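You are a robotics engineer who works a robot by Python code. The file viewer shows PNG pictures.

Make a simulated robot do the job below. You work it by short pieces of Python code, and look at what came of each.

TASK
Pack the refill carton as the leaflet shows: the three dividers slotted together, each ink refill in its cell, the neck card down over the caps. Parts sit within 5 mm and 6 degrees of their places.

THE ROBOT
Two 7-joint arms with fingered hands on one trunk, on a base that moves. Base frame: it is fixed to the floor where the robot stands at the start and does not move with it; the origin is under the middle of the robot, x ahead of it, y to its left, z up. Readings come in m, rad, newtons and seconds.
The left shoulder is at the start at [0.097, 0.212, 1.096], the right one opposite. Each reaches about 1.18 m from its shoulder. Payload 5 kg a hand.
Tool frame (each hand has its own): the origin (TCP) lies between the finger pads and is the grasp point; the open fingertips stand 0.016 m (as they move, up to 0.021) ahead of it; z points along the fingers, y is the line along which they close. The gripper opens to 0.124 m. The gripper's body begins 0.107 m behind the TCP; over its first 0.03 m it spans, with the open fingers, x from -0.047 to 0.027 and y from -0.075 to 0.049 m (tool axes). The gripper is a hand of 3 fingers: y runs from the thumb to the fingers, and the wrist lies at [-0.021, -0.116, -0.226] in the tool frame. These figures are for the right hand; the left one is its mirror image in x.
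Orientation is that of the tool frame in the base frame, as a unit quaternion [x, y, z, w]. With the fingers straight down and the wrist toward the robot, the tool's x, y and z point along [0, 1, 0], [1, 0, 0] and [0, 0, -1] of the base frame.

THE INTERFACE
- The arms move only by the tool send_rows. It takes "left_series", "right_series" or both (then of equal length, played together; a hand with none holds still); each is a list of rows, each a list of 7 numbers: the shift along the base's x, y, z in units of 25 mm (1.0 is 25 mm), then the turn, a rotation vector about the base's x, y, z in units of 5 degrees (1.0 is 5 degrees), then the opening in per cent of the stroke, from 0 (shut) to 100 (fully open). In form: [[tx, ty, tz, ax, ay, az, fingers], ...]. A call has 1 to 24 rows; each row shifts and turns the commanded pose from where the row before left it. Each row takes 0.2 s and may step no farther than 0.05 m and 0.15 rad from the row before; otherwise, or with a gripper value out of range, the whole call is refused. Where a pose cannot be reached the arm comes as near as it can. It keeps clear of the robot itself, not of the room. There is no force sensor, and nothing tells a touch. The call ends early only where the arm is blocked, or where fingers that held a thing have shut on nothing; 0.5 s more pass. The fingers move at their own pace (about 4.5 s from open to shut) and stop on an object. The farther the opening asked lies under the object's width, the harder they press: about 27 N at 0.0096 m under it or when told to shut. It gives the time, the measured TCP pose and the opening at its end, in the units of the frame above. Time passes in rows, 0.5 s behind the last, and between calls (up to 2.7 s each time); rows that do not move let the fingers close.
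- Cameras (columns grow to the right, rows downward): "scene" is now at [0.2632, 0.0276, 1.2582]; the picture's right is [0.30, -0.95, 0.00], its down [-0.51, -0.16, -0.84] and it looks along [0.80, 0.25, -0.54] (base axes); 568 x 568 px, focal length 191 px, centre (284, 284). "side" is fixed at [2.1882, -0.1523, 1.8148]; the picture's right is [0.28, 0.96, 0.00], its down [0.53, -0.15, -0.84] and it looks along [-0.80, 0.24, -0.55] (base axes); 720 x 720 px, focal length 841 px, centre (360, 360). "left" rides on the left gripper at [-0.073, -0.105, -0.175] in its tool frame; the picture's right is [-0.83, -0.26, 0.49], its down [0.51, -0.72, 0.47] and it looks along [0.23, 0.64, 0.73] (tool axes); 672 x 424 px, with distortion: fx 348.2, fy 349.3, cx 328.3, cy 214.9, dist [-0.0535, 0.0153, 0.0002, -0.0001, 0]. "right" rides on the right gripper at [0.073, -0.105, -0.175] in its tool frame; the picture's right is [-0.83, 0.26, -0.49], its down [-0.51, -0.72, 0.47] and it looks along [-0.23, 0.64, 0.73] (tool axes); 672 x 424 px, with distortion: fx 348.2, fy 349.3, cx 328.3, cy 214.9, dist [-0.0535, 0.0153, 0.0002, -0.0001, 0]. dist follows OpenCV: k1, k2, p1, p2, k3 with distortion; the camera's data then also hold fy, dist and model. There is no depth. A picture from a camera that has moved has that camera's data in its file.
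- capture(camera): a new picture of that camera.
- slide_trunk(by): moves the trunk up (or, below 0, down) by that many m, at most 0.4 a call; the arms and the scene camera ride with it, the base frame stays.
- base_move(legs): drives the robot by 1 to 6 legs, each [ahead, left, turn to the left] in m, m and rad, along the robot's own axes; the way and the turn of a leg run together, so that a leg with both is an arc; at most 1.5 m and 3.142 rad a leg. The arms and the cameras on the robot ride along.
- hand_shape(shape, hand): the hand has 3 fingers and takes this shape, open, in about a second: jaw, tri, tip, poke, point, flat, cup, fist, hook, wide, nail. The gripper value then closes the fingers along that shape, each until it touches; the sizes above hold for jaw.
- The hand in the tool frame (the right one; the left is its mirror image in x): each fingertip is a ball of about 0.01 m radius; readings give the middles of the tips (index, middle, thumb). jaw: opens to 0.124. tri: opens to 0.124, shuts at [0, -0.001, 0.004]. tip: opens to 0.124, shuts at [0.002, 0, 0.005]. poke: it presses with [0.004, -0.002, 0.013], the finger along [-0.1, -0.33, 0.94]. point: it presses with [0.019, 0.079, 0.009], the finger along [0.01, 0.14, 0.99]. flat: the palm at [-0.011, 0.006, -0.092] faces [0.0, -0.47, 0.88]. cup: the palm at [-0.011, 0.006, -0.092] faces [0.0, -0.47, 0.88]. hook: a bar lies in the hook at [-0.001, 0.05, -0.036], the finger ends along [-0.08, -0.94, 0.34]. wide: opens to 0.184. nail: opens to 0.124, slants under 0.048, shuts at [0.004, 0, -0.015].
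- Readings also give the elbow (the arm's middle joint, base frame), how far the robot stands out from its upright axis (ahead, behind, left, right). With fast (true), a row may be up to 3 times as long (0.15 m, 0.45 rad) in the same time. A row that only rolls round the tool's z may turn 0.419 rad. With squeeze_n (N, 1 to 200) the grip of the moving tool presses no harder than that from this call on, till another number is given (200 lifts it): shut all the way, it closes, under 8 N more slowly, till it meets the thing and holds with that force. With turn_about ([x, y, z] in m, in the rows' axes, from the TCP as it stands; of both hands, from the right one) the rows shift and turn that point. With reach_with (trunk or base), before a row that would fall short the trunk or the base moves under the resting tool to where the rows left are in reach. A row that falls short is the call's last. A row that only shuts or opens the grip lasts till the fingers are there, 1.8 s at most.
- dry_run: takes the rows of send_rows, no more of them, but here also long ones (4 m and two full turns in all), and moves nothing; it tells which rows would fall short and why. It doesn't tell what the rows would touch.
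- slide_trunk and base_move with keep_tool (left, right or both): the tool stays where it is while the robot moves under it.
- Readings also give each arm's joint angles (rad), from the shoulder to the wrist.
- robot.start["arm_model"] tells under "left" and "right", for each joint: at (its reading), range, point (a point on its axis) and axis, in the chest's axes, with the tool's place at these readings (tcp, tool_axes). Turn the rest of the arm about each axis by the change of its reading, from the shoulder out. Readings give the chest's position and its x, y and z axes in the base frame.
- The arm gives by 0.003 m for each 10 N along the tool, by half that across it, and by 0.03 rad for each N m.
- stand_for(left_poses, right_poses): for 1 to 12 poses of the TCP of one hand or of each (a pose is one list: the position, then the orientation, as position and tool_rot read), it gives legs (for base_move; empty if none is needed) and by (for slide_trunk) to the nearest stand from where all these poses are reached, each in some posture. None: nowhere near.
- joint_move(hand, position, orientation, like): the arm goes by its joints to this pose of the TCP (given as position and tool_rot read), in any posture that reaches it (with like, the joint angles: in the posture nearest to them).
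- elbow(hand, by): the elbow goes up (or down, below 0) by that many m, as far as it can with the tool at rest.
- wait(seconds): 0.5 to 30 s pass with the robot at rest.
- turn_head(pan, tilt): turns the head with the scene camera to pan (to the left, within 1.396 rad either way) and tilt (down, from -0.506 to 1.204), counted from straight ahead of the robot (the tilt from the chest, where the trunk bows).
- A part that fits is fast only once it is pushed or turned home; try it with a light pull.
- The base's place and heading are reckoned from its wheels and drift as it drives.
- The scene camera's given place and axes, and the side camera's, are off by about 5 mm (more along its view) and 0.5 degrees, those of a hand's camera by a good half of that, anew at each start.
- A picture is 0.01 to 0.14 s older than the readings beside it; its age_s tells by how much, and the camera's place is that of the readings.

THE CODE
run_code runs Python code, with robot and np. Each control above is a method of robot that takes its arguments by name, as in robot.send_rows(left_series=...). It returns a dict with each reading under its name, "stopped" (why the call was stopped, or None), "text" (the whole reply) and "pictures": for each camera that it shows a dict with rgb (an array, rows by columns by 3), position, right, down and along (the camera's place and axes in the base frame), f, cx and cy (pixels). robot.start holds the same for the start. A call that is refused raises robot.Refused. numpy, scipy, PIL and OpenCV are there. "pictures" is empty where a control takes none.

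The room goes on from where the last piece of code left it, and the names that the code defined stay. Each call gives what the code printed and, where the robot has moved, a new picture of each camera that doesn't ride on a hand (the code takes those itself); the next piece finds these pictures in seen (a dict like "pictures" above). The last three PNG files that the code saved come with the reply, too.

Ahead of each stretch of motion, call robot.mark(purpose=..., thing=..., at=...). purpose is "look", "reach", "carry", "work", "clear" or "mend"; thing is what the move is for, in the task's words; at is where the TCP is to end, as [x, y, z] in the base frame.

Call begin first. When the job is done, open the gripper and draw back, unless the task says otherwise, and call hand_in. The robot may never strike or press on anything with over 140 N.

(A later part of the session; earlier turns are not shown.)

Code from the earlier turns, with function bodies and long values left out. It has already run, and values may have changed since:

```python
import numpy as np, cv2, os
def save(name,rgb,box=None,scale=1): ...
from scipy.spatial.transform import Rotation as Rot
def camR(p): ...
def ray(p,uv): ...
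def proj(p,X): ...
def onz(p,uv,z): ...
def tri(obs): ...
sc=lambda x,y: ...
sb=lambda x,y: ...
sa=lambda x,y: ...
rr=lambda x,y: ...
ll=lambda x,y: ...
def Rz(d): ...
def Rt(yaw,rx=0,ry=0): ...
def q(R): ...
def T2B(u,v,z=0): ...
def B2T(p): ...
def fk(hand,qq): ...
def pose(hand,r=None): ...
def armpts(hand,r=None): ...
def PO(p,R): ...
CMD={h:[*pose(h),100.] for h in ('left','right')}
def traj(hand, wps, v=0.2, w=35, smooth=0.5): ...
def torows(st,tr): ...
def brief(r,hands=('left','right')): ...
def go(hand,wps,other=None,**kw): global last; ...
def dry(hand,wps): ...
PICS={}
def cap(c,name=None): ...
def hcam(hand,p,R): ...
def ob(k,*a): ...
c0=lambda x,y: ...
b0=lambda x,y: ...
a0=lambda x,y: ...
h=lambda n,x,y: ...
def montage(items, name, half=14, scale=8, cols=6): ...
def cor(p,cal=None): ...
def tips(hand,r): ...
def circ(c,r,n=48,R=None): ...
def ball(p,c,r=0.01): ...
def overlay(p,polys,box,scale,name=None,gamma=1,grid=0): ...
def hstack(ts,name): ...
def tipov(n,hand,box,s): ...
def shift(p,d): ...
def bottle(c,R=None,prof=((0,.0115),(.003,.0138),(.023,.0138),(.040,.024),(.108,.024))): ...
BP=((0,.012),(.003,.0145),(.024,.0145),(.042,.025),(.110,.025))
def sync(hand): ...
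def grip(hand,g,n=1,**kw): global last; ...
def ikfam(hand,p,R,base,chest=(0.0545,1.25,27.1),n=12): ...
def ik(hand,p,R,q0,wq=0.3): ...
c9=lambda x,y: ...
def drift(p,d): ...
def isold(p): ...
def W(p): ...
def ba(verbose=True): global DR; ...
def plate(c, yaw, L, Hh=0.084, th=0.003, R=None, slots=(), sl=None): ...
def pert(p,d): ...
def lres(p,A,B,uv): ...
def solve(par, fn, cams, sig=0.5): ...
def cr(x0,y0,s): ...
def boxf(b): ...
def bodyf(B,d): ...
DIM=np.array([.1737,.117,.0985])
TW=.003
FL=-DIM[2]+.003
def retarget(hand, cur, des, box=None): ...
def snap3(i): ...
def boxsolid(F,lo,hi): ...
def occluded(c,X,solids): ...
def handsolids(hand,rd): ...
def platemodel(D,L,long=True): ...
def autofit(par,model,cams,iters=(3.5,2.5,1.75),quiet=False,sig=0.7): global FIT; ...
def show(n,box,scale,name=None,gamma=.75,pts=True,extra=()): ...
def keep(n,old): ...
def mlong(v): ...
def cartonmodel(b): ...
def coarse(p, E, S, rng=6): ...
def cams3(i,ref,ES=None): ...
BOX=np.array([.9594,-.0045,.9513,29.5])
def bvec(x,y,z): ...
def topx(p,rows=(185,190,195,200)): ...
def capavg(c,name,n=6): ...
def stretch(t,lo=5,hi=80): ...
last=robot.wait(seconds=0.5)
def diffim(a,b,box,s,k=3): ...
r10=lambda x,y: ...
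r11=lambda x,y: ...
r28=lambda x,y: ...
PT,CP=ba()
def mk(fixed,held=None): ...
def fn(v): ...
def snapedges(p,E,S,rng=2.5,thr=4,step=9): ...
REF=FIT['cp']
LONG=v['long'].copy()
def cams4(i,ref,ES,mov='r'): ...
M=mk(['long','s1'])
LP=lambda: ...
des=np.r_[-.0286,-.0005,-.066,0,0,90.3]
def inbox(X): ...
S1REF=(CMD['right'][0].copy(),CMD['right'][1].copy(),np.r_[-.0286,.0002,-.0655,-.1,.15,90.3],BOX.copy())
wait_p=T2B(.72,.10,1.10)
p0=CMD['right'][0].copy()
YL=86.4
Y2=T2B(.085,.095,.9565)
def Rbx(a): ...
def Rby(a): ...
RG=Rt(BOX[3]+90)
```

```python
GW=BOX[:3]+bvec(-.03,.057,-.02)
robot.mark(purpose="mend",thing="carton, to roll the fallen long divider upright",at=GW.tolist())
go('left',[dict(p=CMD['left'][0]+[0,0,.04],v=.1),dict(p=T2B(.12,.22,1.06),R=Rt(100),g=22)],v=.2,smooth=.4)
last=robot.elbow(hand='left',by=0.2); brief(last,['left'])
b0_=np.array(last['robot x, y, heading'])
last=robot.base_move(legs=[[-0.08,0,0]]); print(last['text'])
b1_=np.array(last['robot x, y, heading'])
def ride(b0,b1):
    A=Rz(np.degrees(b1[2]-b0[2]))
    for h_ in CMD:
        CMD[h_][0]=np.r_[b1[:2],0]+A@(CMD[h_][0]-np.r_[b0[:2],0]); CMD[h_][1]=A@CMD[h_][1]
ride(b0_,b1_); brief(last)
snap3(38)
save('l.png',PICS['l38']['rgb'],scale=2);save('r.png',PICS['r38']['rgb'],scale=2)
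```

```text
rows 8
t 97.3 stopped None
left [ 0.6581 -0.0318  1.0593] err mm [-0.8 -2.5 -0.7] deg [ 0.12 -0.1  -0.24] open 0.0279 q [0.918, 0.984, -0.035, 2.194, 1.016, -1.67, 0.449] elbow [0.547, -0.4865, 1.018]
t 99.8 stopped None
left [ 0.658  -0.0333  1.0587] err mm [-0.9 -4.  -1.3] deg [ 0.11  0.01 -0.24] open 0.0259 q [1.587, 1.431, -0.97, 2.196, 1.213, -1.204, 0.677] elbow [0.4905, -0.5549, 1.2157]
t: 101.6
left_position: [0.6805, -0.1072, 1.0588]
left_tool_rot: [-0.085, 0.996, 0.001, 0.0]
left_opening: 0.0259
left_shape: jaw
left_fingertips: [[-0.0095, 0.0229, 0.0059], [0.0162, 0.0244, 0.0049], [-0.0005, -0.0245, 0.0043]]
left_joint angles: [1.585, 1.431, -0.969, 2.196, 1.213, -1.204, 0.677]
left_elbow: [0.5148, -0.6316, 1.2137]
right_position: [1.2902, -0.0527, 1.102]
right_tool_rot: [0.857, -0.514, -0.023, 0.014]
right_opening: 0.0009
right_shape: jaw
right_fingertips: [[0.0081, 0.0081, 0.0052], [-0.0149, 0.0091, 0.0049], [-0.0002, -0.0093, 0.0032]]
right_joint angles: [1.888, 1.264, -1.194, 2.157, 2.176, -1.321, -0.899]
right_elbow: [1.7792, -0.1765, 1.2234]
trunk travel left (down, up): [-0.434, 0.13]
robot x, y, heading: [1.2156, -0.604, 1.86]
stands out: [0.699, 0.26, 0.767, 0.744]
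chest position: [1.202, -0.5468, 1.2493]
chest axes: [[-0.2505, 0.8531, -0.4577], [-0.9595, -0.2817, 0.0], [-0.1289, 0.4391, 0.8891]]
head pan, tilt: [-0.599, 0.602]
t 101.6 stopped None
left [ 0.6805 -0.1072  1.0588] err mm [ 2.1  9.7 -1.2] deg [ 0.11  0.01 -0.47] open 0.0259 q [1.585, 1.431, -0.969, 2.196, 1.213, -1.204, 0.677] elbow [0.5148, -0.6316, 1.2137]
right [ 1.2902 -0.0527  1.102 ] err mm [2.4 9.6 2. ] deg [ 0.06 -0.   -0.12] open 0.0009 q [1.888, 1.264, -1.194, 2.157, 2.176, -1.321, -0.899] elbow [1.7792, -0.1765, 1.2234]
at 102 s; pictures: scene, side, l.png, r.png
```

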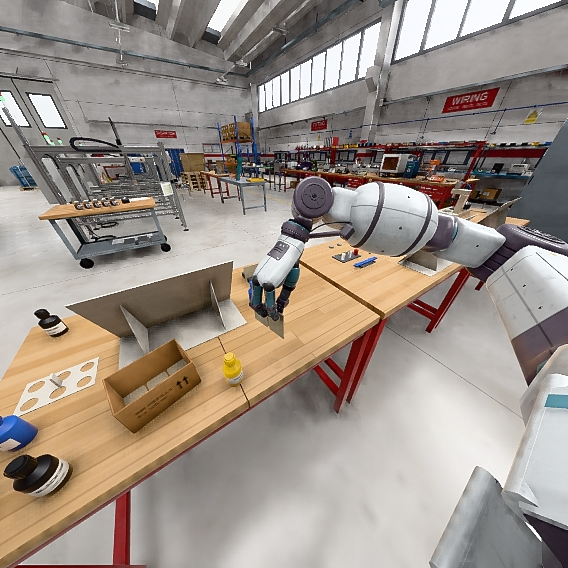

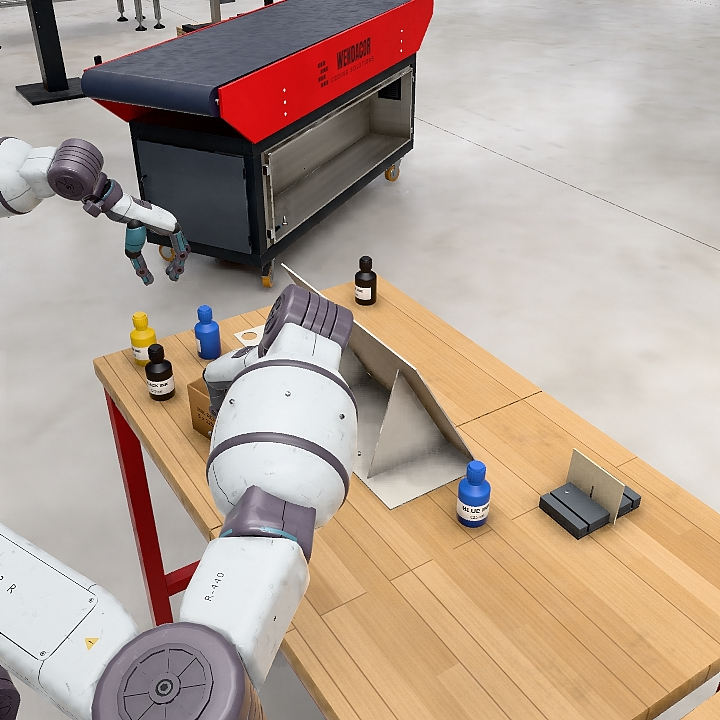

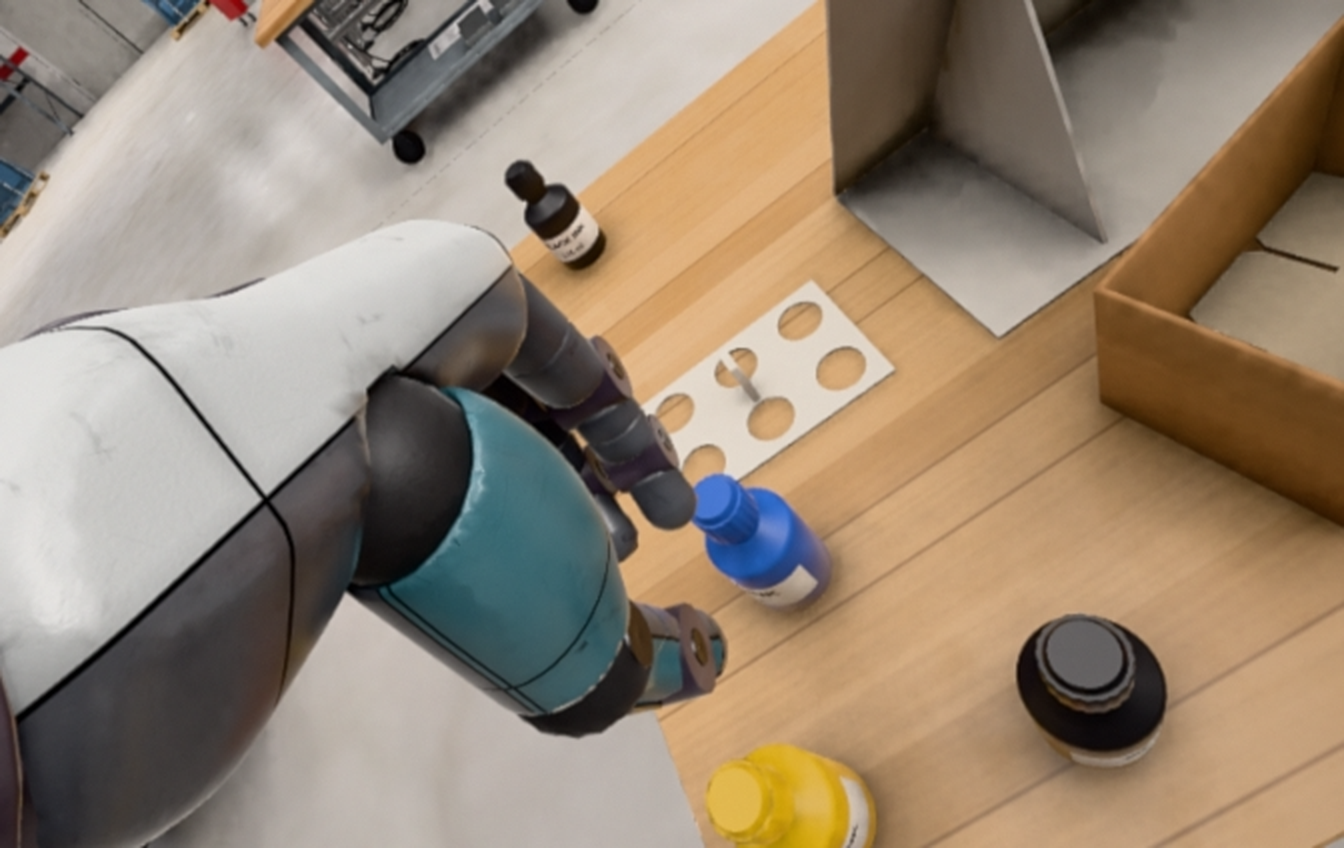

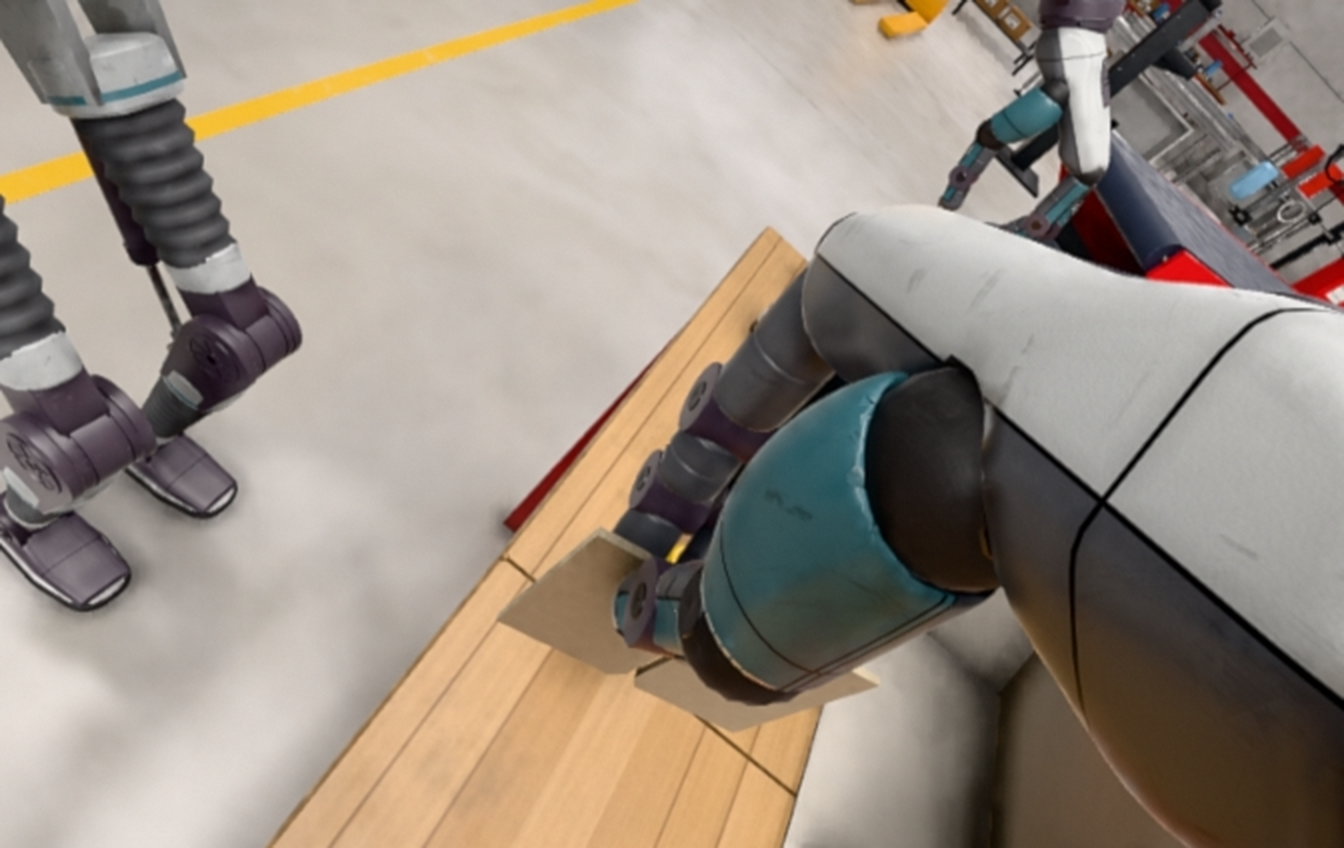

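```python
A=Rz(-np.degrees(b1_[2]-b0_[2]))
for h_ in CMD: CMD[h_][1]=A@CMD[h_][1]; sync(h_)
mb=lambda v:cartonmodel(v['box'])
cm=dict(l=(coarse(W('l38'),*cartonmodel(BOX)),.002,.2),c=(coarse(W('c38'),*cartonmodel(BOX),rng=4),.002,.2))
v=autofit(dict(box=(BOX,[.0001,.0001,.0001,.01])),mb,cm,iters=(2.5,2,1.75))
for n in 'lc': print(n,'cam shift vs reading',(FIT['cp'][n]['position']-W(n+'38')['position'])*1000)
for k,uv in[('blue1',(712,499)),('black1',(1084,652)),('black2',(517,172)),('yel2',(733,801))]: print(k,onz(W('l38'),np.array(uv)/2,.961),PT[k])
for k,uv in[('cFL',(812,280)),('cFR',(896,370)),('sNR',(999,337))]: print(k,onz(W('l38'),np.array(uv)/2,PT[k][2]),PT[k])
def hspheres(hand,p,R,op=0.0):
    s=1 if hand=='right' else -1; o=op/2; out=[]
    def seg(a,b,r1,r2,n=6):
        for t in np.linspace(0,1,n): x=np.array(a)*(1-t)+np.array(b)*t; out.append(np.r_[p+R@(x*[s,1,1]),r1*(1-t)+r2*t])
    seg((.009,.01+o,.005),(.009,.026+o*.7,-.036),.011,.014); seg((.009,.026+o*.7,-.036),(.011,.028,-.09),.014,.014)
    seg((-.016,.01+o,.005),(-.016,.039+o*.7,-.022),.011,.014); seg((-.016,.039+o*.7,-.022),(-.016,.032,-.085),.014,.014)
    seg((0,-.011-o,.004),(0,-.027-o*.8,-.016),.012,.014); seg((0,-.027-o*.8,-.016),(0,-.045,-.065),.014,.02); seg((0,-.045,-.065),(0,-.05,-.12),.02,.022)
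    for x in(-.018,.01): seg((x,.022,-.1),(x-.012,-.07,-.17),.02,.028)
    seg((-.02,-.08,-.18),(-.021,-.116,-.226),.045,.055); seg((-.01,-.085,-.18),(.073,-.105,-.175),.012,.012); seg((.078,-.115,-.186),(.078,-.115,-.186),.028,.028,1)
    return np.array(out)
def hdist(a,b):
    d=np.linalg.norm(a[:,None,:3]-b[None,:,:3],axis=2)-a[:,None,3]-b[None,:,3]; i=np.unravel_index(d.argmin(),d.shape); return round(d.min(),3),int(i[0])//6,int(i[1])//6
def held(ref,des,box=None):
    p,R,cur,b0=ref; box=BOX if box is None else box
    E=lambda d,b:Rz(b[3])@Rot.from_euler('xyz',d[3:],degrees=True).as_matrix()
    A=E(des,box)@E(cur,b0).T; return box[:3]+Rz(box[3])@np.array(des[:3])+A@(p-b0[:3]-Rz(b0[3])@cur[:3]),A@R
def propdes(x,s,hh,beta):
    b=np.radians(beta); return np.array([x,-.0555+s+.0545*np.cos(b),FL+hh+.0545*np.sin(b),0,-beta,90])
pr=held(S1REF,propdes(.065,.046,.062,30)); print('prop',inbox(pr[0]),ik('right',*pr,last['right_joint angles']))
RW=Rby(-20)@RG; GW=BOX[:3]+bvec(-.035,.057,-.018)
print('wall grip',hdist(hspheres('left',GW,RW),hspheres('right',*pr)),hdist(hspheres('left',GW,RW),hspheres('right',pr[0]+[0,0,.05],pr[1])))
print('pinch',hdist(hspheres('left',BOX[:3]+bvec(-.047,-.017,-.03),Rbx(-20)@Rby(-15)@RG),hspheres('right',*pr)))
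for roll,x in[(0,-.051),(10,-.049),(15,-.047),(20,-.046)]:
    print('hold',roll,[hdist(hspheres('left',BOX[:3]+bvec(x,0,-.022),Rby(-roll)@RG),hspheres('right',*held(S1REF,np.array([.0285,0,z,0,0,90])))) for z in(.02,-.02,-.06,FL)])
for j3 in(-1.2,):
    qq=np.array([1.7,.9,j3,2.2,.9,-1.4,1.5])
    for a,pp,yw in[(0,GW,0),(0,T2B(.38,.2,1.0),0),(25,T2B(.40,.2,1.06),-4),(50,T2B(.42,.2,1.13),-8),(75,T2B(.43,.2,1.19),-11),(90,T2B(.43,.2,1.22),-12),(105,T2B(.43,.2,1.24),-13),(120,T2B(.43,.2,1.26),-13)]:
        qq[2]=j3; r=ik('left',pp,Rz(yw)@Rbx(a)@RW,qq); qq=r[0].copy(); print(a,*r)
```

```text
coarse left (np.float64(-2.5), np.float64(-0.5))
coarse scene (np.float64(0.0), np.float64(0.0))
n {'l': 43, 'c': 38} med 0.18
box [959.4  -4.5 951.3] [29.5] +- [0.1 0.1 0.1] [0.01]
@l [0.3 0.6 0.3] [-0.01  0.16 -0.25]
@c [-0.6  0.8 -0.4] [-0.05 -0.01 -0.  ]
l cam shift vs reading [ 1.8926  0.0208 -0.902 ]
c cam shift vs reading [-0.6368  0.7988 -0.4271]
blue1 [ 0.6645 -0.0292  0.961 ] [ 0.6651 -0.029   0.9611]
black1 [ 0.7857 -0.1385  0.961 ] [ 0.7859 -0.1402  0.961 ]
black2 [0.542  0.3534 0.961 ] [0.5436 0.3547 0.961 ]
yel2 [ 0.6503 -0.1586  0.961 ] [0.9722 0.4932 0.961 ]
cFL [0.7337 0.1813 0.8548] [0.7358 0.1798 0.8548]
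cFR [0.7632 0.0765 0.8541] [0.7647 0.0772 0.8541]
sNR [0.8257 0.07   0.8532] [0.8283 0.0687 0.8532]
prop [ 0.0649 -0.0251  0.0432] (array([ 1.63,  0.82, -1.19,  2.15,  1.33, -0.9 , -0.7 ]), np.float64(0.0), array([ 1.03, -0.08,  1.11]), array([0.63, 0.08, 1.19]))
wall grip (np.float64(0.038), 11, 7) (np.float64(0.021), 11, 3)
pinch (np.float64(0.042), 11, 7)
hold 0 [(np.float64(0.002), 8, 2), (np.float64(0.004), 8, 3), (np.float64(0.01), 8, 3), (np.float64(0.016), 5, 2)]
hold 10 [(np.float64(0.022), 8, 2), (np.float64(0.021), 8, 2), (np.float64(0.025), 5, 2), (np.float64(0.018), 4, 2)]
hold 15 [(np.float64(0.031), 8, 2), (np.float64(0.028), 8, 2), (np.float64(0.026), 5, 2), (np.float64(0.017), 4, 2)]
hold 20 [(np.float64(0.041), 11, 8), (np.float64(0.036), 8, 2), (np.float64(0.029), 5, 2), (np.float64(0.017), 4, 2)]
0 [ 1.52  0.95 -1.2   2.17  0.69 -1.27  1.55] 0.0 [-0.09 -0.14  1.1 ] [0.3  0.07 1.14]
0 [ 1.65  0.94 -1.2   2.21  0.8  -1.35  1.57] 0.0 [-0.08 -0.12  1.13] [0.31 0.06 1.2 ]
25 [ 1.61  0.95 -1.2   2.37  0.34 -1.34  1.6 ] 0.0 [-0.08 -0.13  1.12] [ 0.33 -0.    1.2 ]
50 [ 1.53  0.94 -1.2   2.45 -0.15 -1.25  1.59] 0.0 [-0.08 -0.14  1.1 ] [ 0.34 -0.04  1.17]
75 [ 1.43  0.94 -1.2   2.41 -0.71 -1.09  1.69] 0.0 [-0.08 -0.15  1.07] [ 0.34 -0.03  1.13]
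90 [ 1.39  0.93 -1.2   2.33 -1.07 -1.02  1.84] 0.0 [-0.08 -0.16  1.06] [ 0.34 -0.01  1.1 ]
105 [ 1.37  0.9  -1.2   2.22 -1.46 -1.02  2.04] 0.0 [-0.07 -0.15  1.05] [0.33 0.03 1.08]
120 [ 1.38  0.85 -1.2   2.09 -1.78 -1.09  2.21] 0.0 [-0.05 -0.14  1.04] [0.33 0.08 1.06]
at 102 s; pictures: none, as the robot has not moved
```

```python
BOX[:2]+=[-.001,0]
GW=BOX[:3]+bvec(-.035,.057,-.018)
go('left',[dict(p=GW-RW[:,2]*.09,R=RW,g=16),dict(p=GW-RW[:,2]*.05,v=.1)],v=.2,smooth=.4)
snap3(39); print(inbox(tips('left',last)))
FIT['cp']=dict(l=W('l39'),c=W('c39')); FIT['ES']=cartonmodel(BOX)
show('l',(0,0,672,424),2,'a.png',pts=False);
```

```text
rows 10
t 103.9 stopped None
left [0.8852 0.0201 0.9797] err mm [ 0.2  0.6 -0.6] deg [ 0.1   0.03 -0.08] open 0.0202 q [1.496, 0.967, -1.052, 2.192, 0.777, -1.339, 1.473] elbow [0.5599, -0.4448, 1.0992]
[[-0.0429  0.0772  0.0265]
 [-0.065   0.0778  0.0177]
 [-0.0503  0.036   0.0252]]
at 104 s; pictures: scene, side, a.png
```

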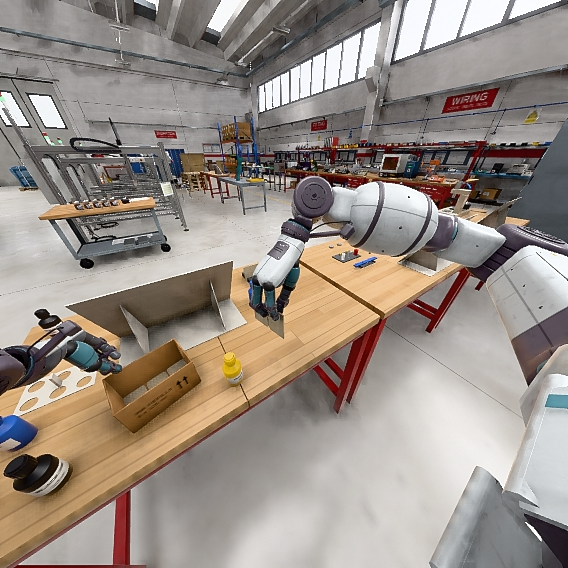

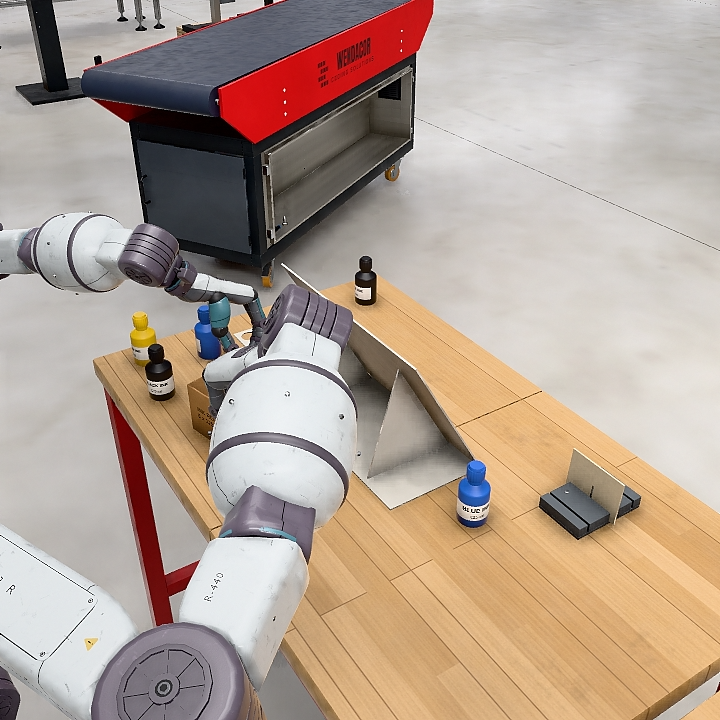

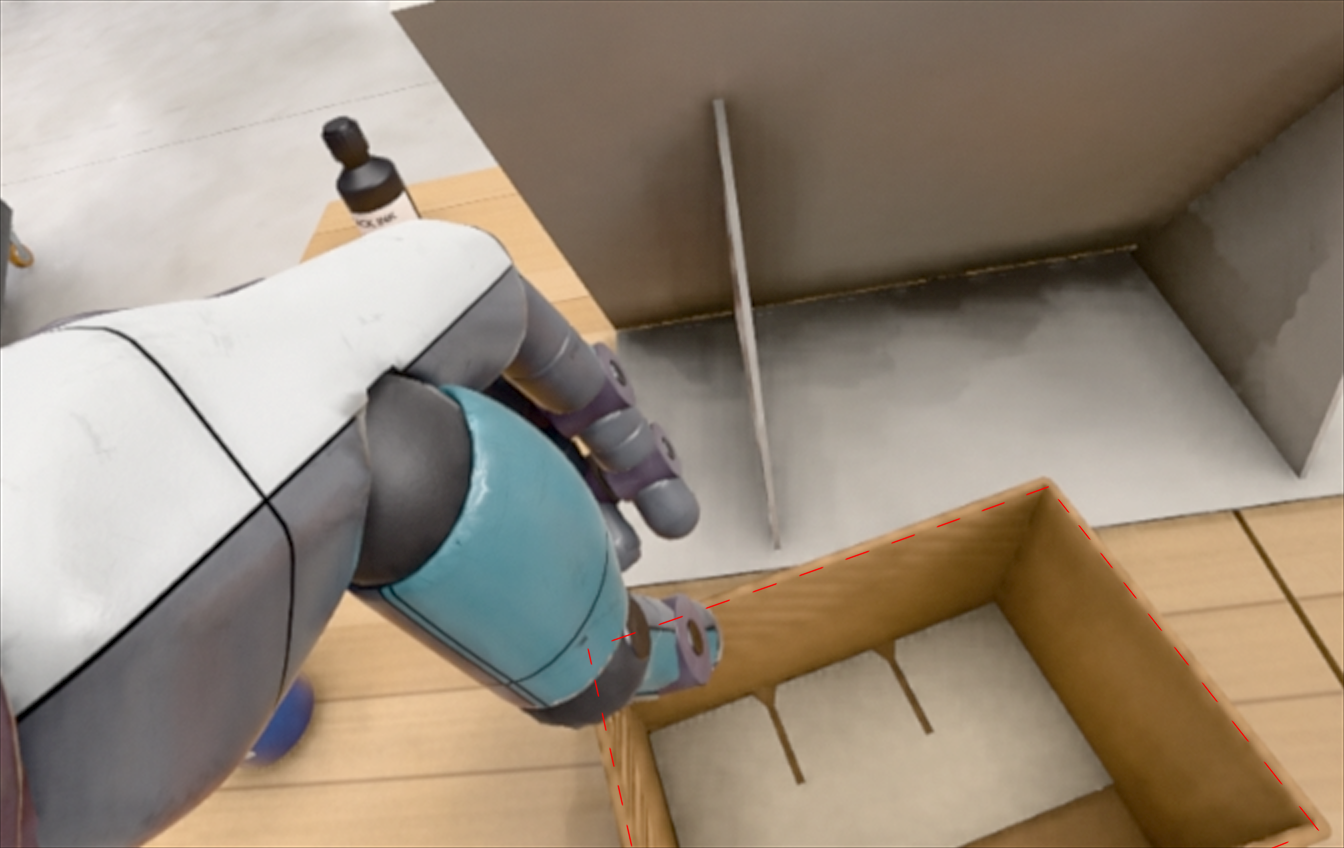

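```python
go('left',[dict(p=GW,g=12)],v=.08,smooth=.3)
grip('left',0,n=2,squeeze_n=25)
cap('left','l40')
go('left',[dict(p=GW+[0,0,.04])],v=.05,smooth=.3); print(last['left_fingertips'])
snap3(41)
hstack([overlay(PICS[n],[],(260,170,672,424),1.8) for n in('l40','l41')],'a.png')
overlay(PICS['c41'],[],(50,280,230,450),6,'b.png',gamma=.7);
```

```text
rows 5
t 105.2 stopped None
left [0.9005 0.0272 0.9345] err mm [ 0.6 -0.7  1.2] deg [ 0.1   0.03 -0.08] open 0.0156 q [1.442, 0.927, -1.1, 2.164, 0.679, -1.3, 1.504] elbow [0.5704, -0.4355, 1.0755]
t 106.6 stopped None
left [0.9002 0.0274 0.9346] err mm [ 0.3 -0.5  1.3] deg [ 0.1   0.03 -0.08] open 0.0011 q [1.442, 0.929, -1.1, 2.164, 0.677, -1.3, 1.504] elbow [0.5719, -0.4382, 1.0782]
[[-0.0076, 0.0096, 0.003], [0.0154, 0.0093, 0.0043], [0.0, -0.009, 0.0029]]
rows 6
t 108.1 stopped None
left [0.9005 0.0273 0.973 ] err mm [ 0.6 -0.6 -0.3] deg [ 0.1   0.03 -0.08] open 0.0008 q [1.485, 0.929, -1.061, 2.185, 0.742, -1.354, 1.489] elbow [0.5688, -0.4326, 1.0873]
[[-0.0076, 0.0096, 0.003], [0.0156, 0.0094, 0.0049], [0.0, -0.009, 0.0029]]
at 108 s; pictures: scene, side, a.png, b.png
```

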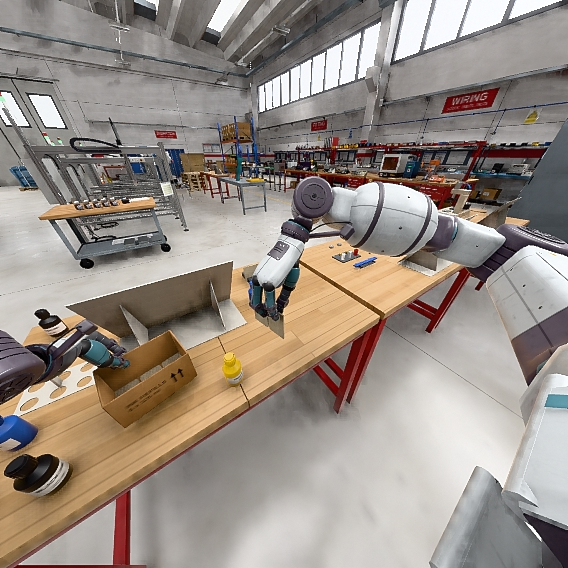

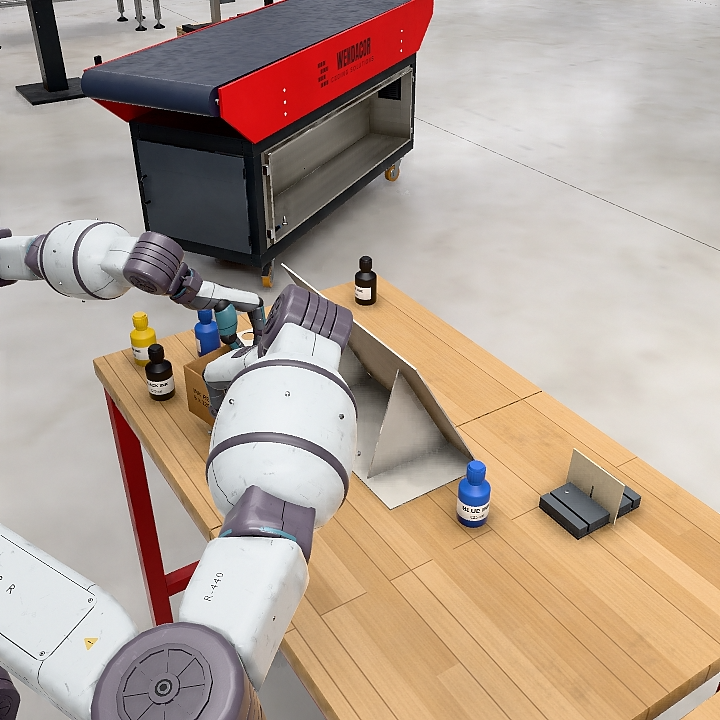

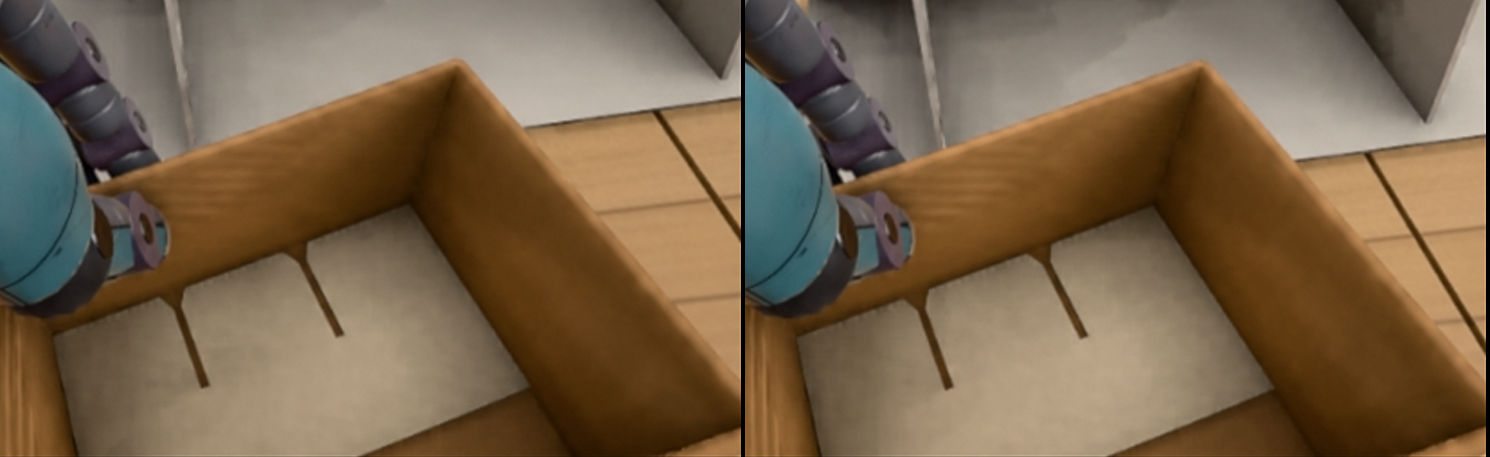

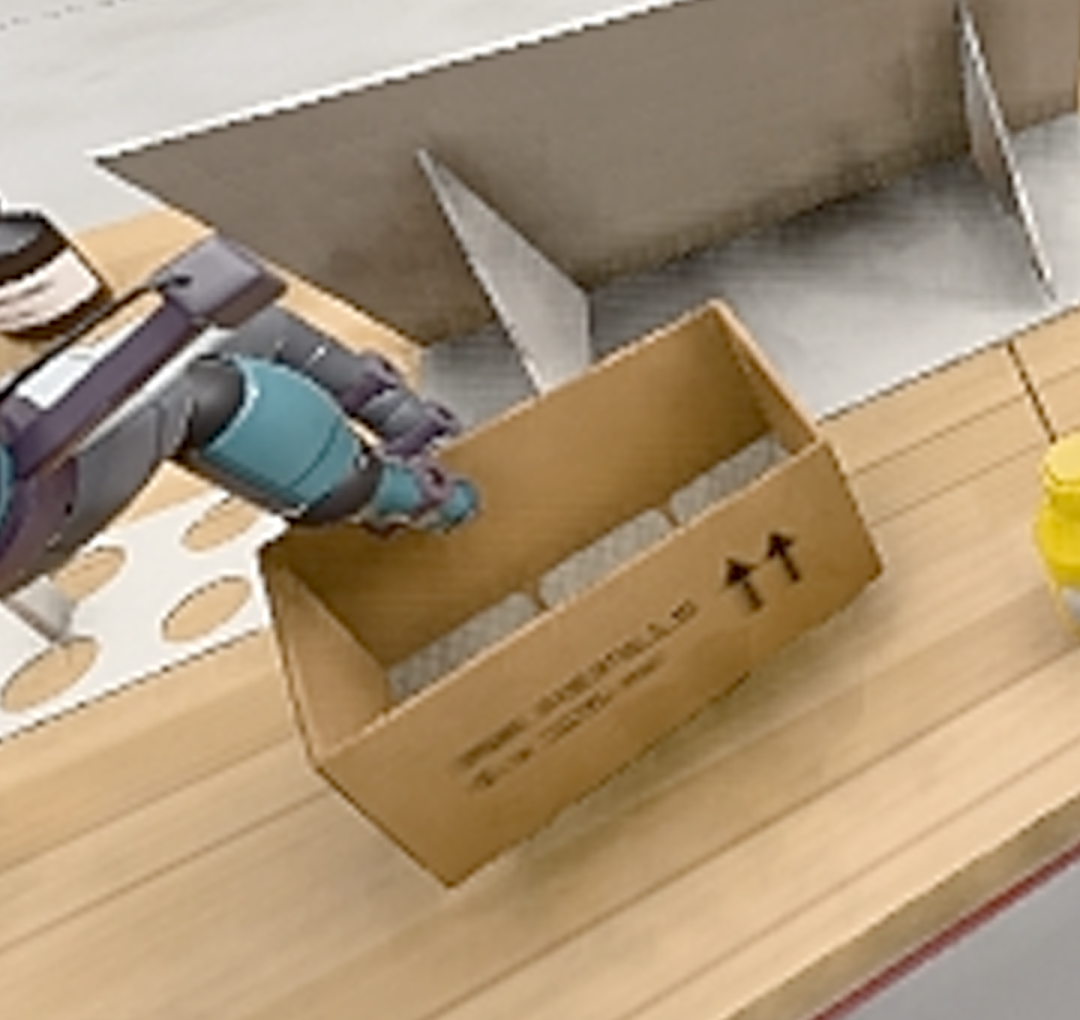

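```python
FP=[(25,T2B(.40,.195,1.06),-4),(50,T2B(.42,.195,1.14),-8),(75,T2B(.43,.19,1.21),-11),(88,T2B(.43,.19,1.24),-12),(96,T2B(.43,.19,1.25),-12)]
wps=[dict(p=pp,R=Rz(yw)@Rbx(a)@RW) for a,pp,yw in FP]; wps[-1]['w']=12
dry('left',wps)
go('left',wps,v=.15,w=28,smooth=.4)
snap3(42)
save('l.png',PICS['l42']['rgb'],scale=2)
```

```text
every row is in reach
left fingertips at the last pose, as now bent (base frame): [[0.973, 0.03, 1.259], [0.949, 0.031, 1.26], [0.965, 0.031, 1.241]]
rows 22
t 112.8 stopped None
left [0.9649 0.027  1.2491] err mm [-0.  -1.4 -0.9] deg [0.16 0.17 0.07] open 0.001 q [1.328, 0.901, -1.098, 2.327, -1.175, -0.967, 1.838] elbow [0.584, -0.4481, 1.0397]
at 113 s; pictures: scene, side, l.png
```

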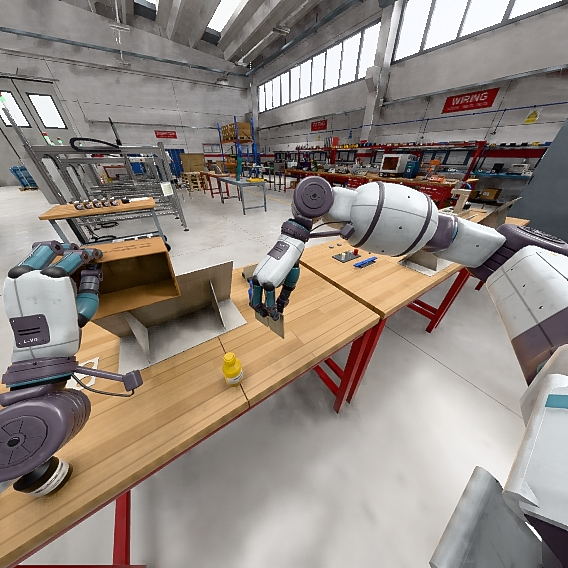

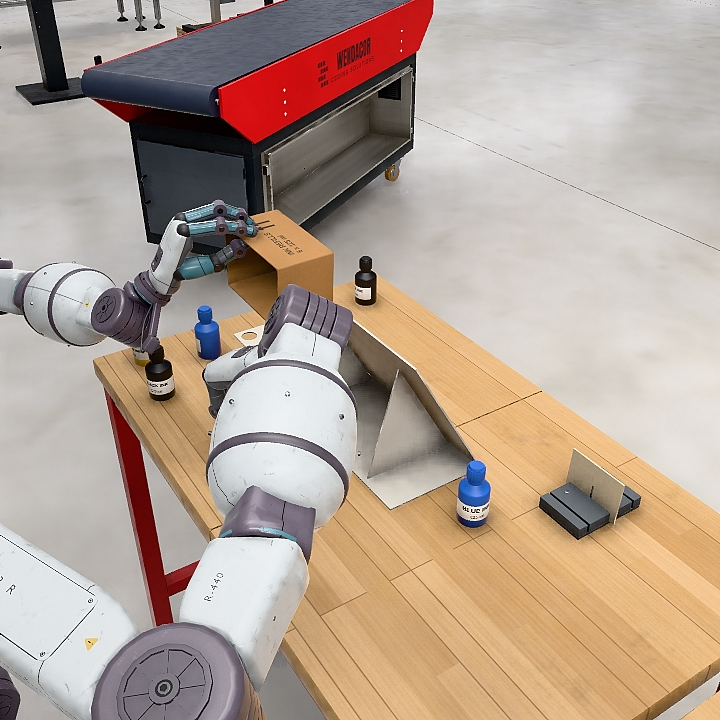

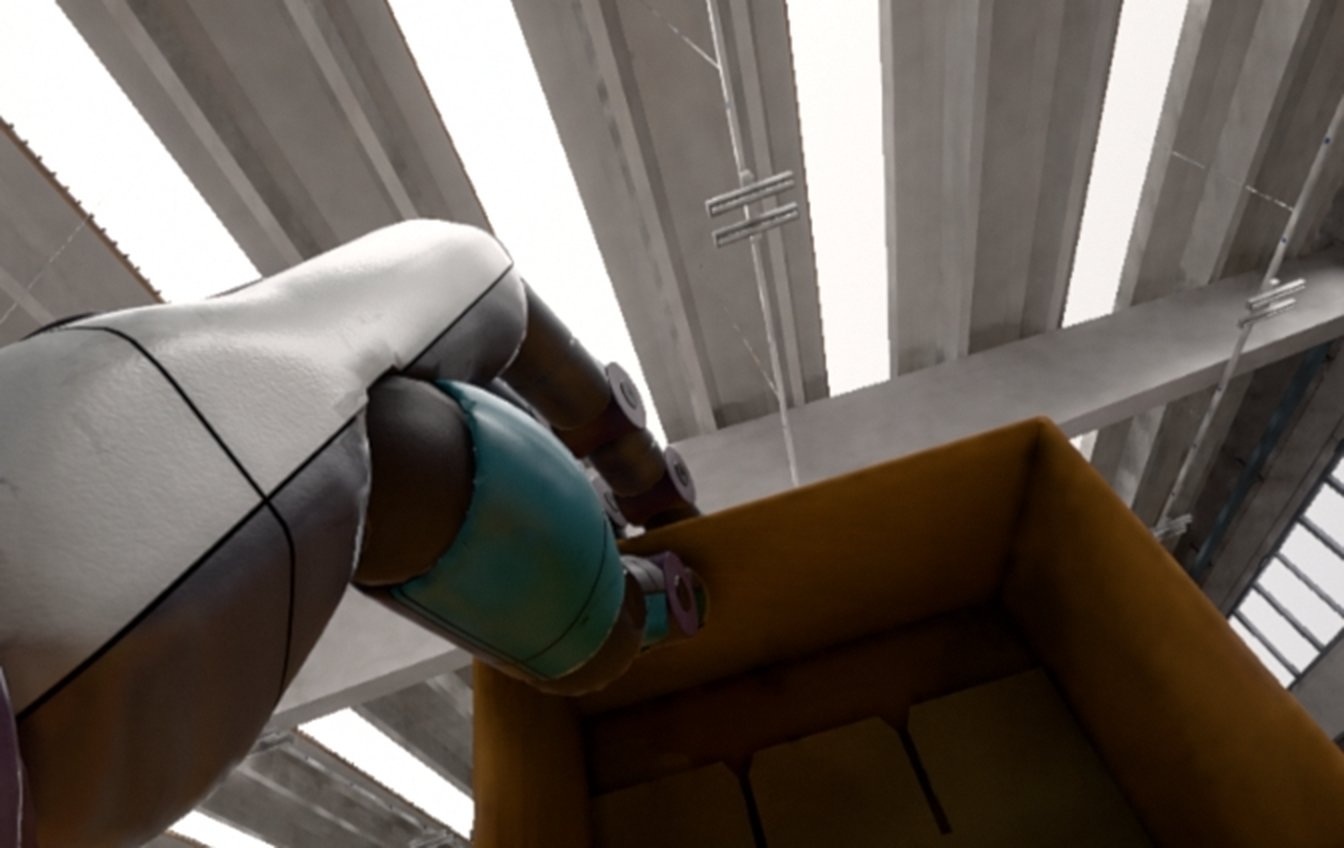

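```python
snap3(43)
def box6(d):
    F=bodyf(boxf(BOX),d); a,w,Hh=DIM/[2,2,1]; t=TW; B=F; E=[]
    def loop(a,w,z): P=[B(-a,-w,z),B(a,-w,z),B(a,w,z),B(-a,w,z)]; return [(P[i],P[(i+1)%4]) for i in range(4)]
    E+=loop(a-t,w-t,0)+loop(a,w,-Hh)+[(B(x,y,0),B(x,y,-Hh)) for x in(-a,a) for y in(-w,w)]
    S=[boxsolid(B,(-a,-w,-Hh),(a,-w+t,0)),boxsolid(B,(-a,w-t,-Hh),(a,w,0)),boxsolid(B,(-a,-w,-Hh),(-a+t,w,0)),boxsolid(B,(a-t,-w,-Hh),(a,w,0)),boxsolid(B,(-a,-w,-Hh),(a,w,FL))]
    return E,S
def boxpred(sag=0):
    p,R=pose('left'); A=R@RW.T@Rbx(sag); Rb=Rz(BOX[3])
    return np.r_[inbox(p+A@(BOX[:3]-GW)),Rot.from_matrix(Rb.T@A@Rb).as_euler('xyz',degrees=True)]
def fn(v):
    B=bodyf(boxf(BOX),v['b']); a,w,Hh=DIM/[2,2,1]; t=TW
    return [('l',B(a,w,0),(1043/2,412/2)),('l',B(a-t,w-t,FL),(1000/2,600/2)),('l',B(-a+t,w-t,FL),(584/2,716/2)),('l',(B(a,w,0),B(a,-w,0)),(672,741/2)),('l',(B(-a,w,0),B(-a,-w,0)),(473/2,840/2)),
     ('s',B(a,w,0),(277,271.5)),('s',B(a,w,-Hh),(334,253)),('s',B(-a,w,-Hh),(277,210)),('s',B(-a,-w,0),(227.5,284))]
print(boxpred())
v,cp=solve(dict(b=(boxpred(),[.01]*3+[10]*3)),fn,dict(l=(W('l43'),.001,.1),s=(W('s43'),.002,.1)),sig=1)
FIT['cp']=cp;FIT['ES']=box6(v['b'])
hstack([show('l',(220,170,672,424),2,pts=False,gamma=.5),show('s',(200,180,350,330),4,pts=False)],'a.png')
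```

```text
[  0.0529   0.0055   0.2391  96.204    0.1159 -11.928 ]
rms 0.95 [(5, 's', [1.0, -2.8])]
b [  0.0485  -0.0015   0.2426  88.3691   3.9525 -11.9589] +- [0.0011 0.0011 0.0014 0.5111 0.2736 0.3635]
@l [ 0.   0.2 -0.1] [ 0.01  0.01 -0.01]
@s [-0.1 -0.3  0.3] [-0.02  0.    0.03]
at 113 s; pictures: a.png
```

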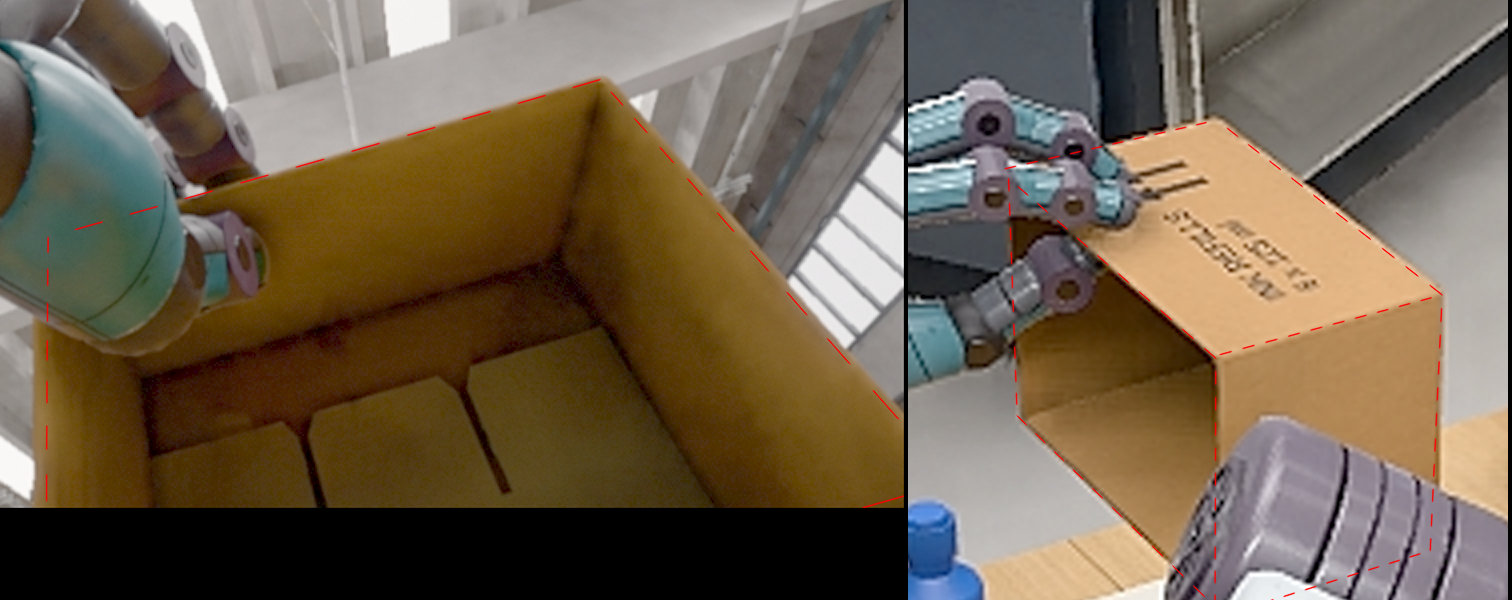

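```python
Ry=Rz(-12)
Rn=Ry@Rby(-3)@Rbx(7)@Ry.T@CMD['left'][1]
go('left',[dict(p=CMD['left'][0]+[0,0,.015],R=Rn,w=12)],smooth=.2)
last=robot.wait(seconds=0.5)
snap3(44)
hstack([overlay(PICS['l44'],[],(220,170,672,424),2,gamma=.5),overlay(PICS['s44'],[],(200,180,350,330),4)],'a.png')
overlay(PICS['c44'],[],(50,210,200,340),6,'b.png',gamma=.7);
```

```text
rows 5
t 114.3 stopped None
left [0.9632 0.0271 1.2655] err mm [-1.7 -1.3  0.5] deg [0.31 0.1  0.04] open 0.001 q [1.321, 0.867, -1.1, 2.272, -1.356, -1.002, 1.951] elbow [0.5877, -0.4356, 1.0284]
at 115 s; pictures: scene, side, a.png, b.png
```

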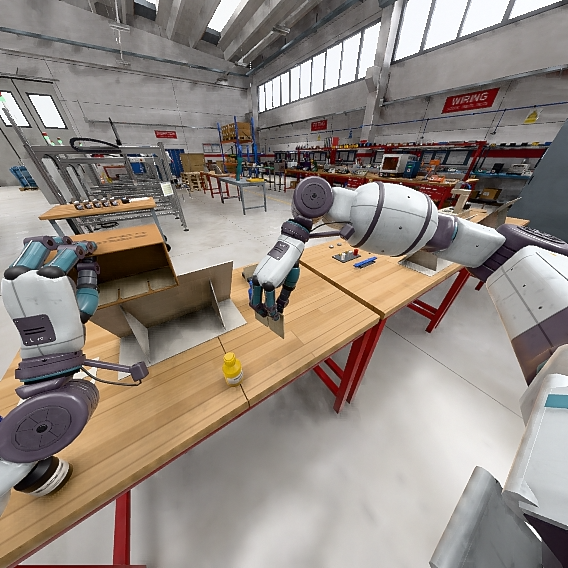

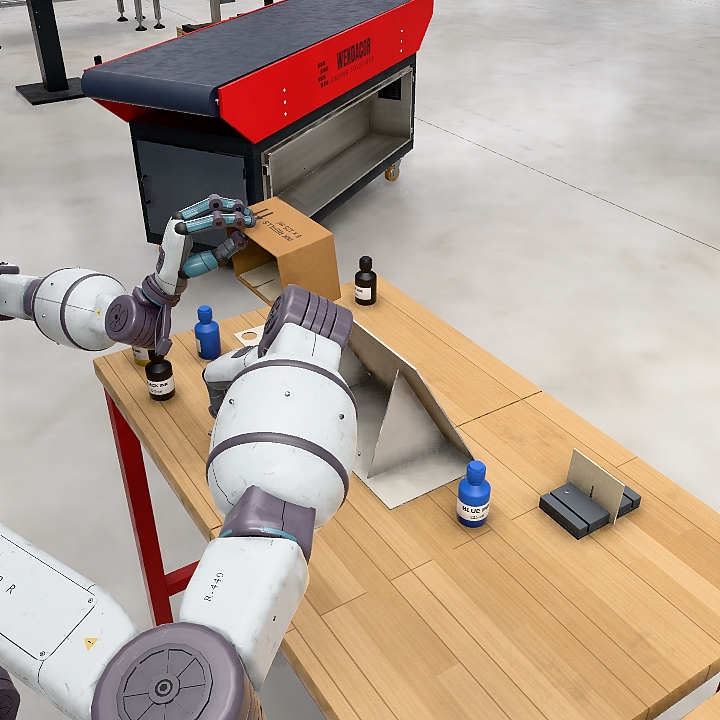

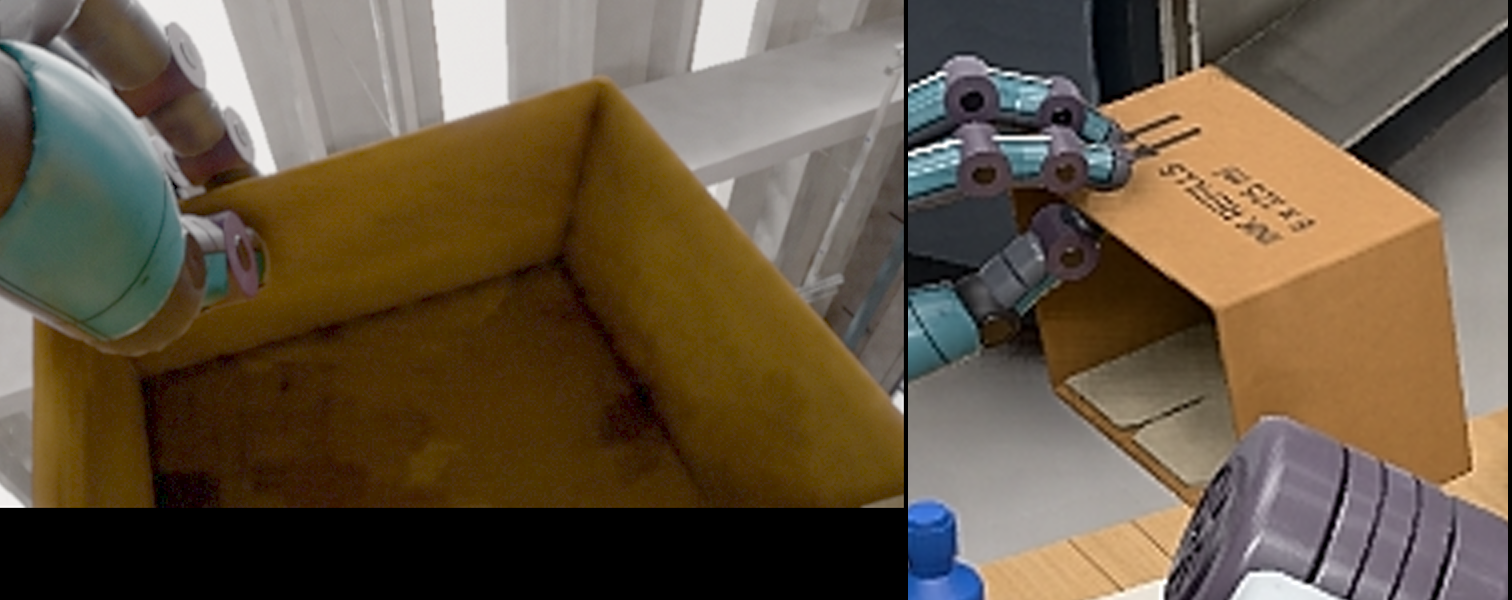

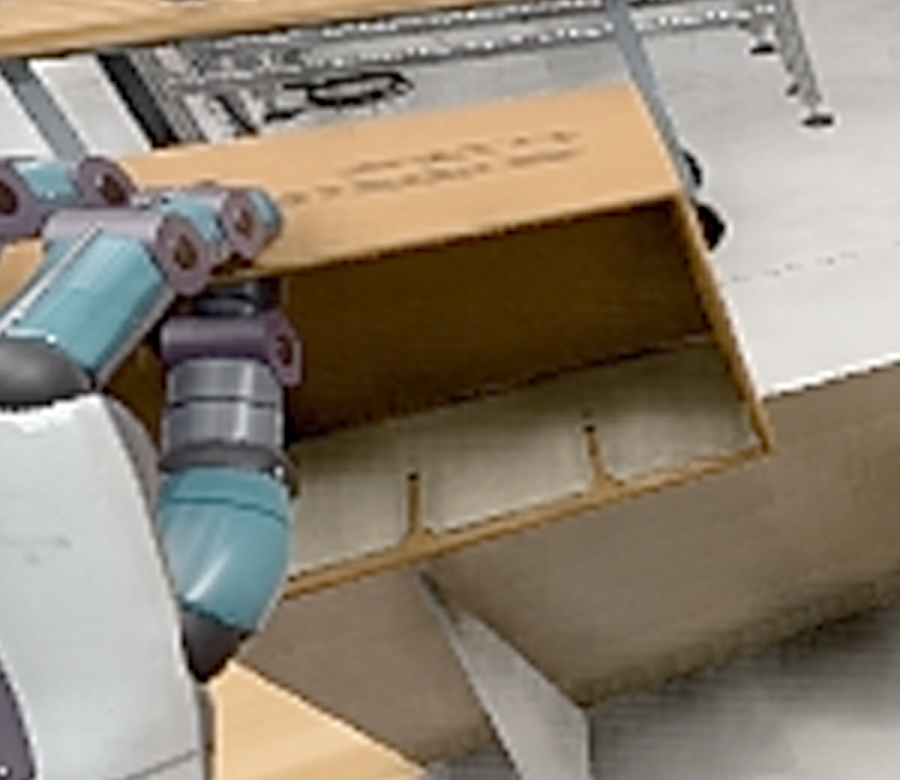

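```python
wps=[dict(p=pp,R=Rz(yw)@Rbx(a)@RW) for a,pp,yw in FP[2::-1]]+[dict(p=GW+[0,0,.048],R=Rbx(14)@RW,v=.08)]
go('left',wps,v=.15,w=28,smooth=.6)
snap3(45)
d0=boxpred(); print(d0)
FIT['cp']=dict(l=W('l45'),c=W('c45'));FIT['ES']=box6(d0)
show('l',(220,170,672,424),3,'a.png',pts=False); show('c',(50,280,230,450),6,'b.png',pts=False);
```

```text
rows 23
t 119.8 stopped None
left [0.9003 0.0297 0.984 ] err mm [0.4 1.8 2.7] deg [ 0.09 -0.01 -0.5 ] open 0.001 q [1.424, 0.948, -1.079, 2.279, 0.44, -1.318, 1.541] elbow [0.5655, -0.4469, 1.078]
[ 0.0007 -0.0016  0.0363 14.0755 -0.052  -0.5043]
at 120 s; pictures: scene, side, a.png, b.png
```

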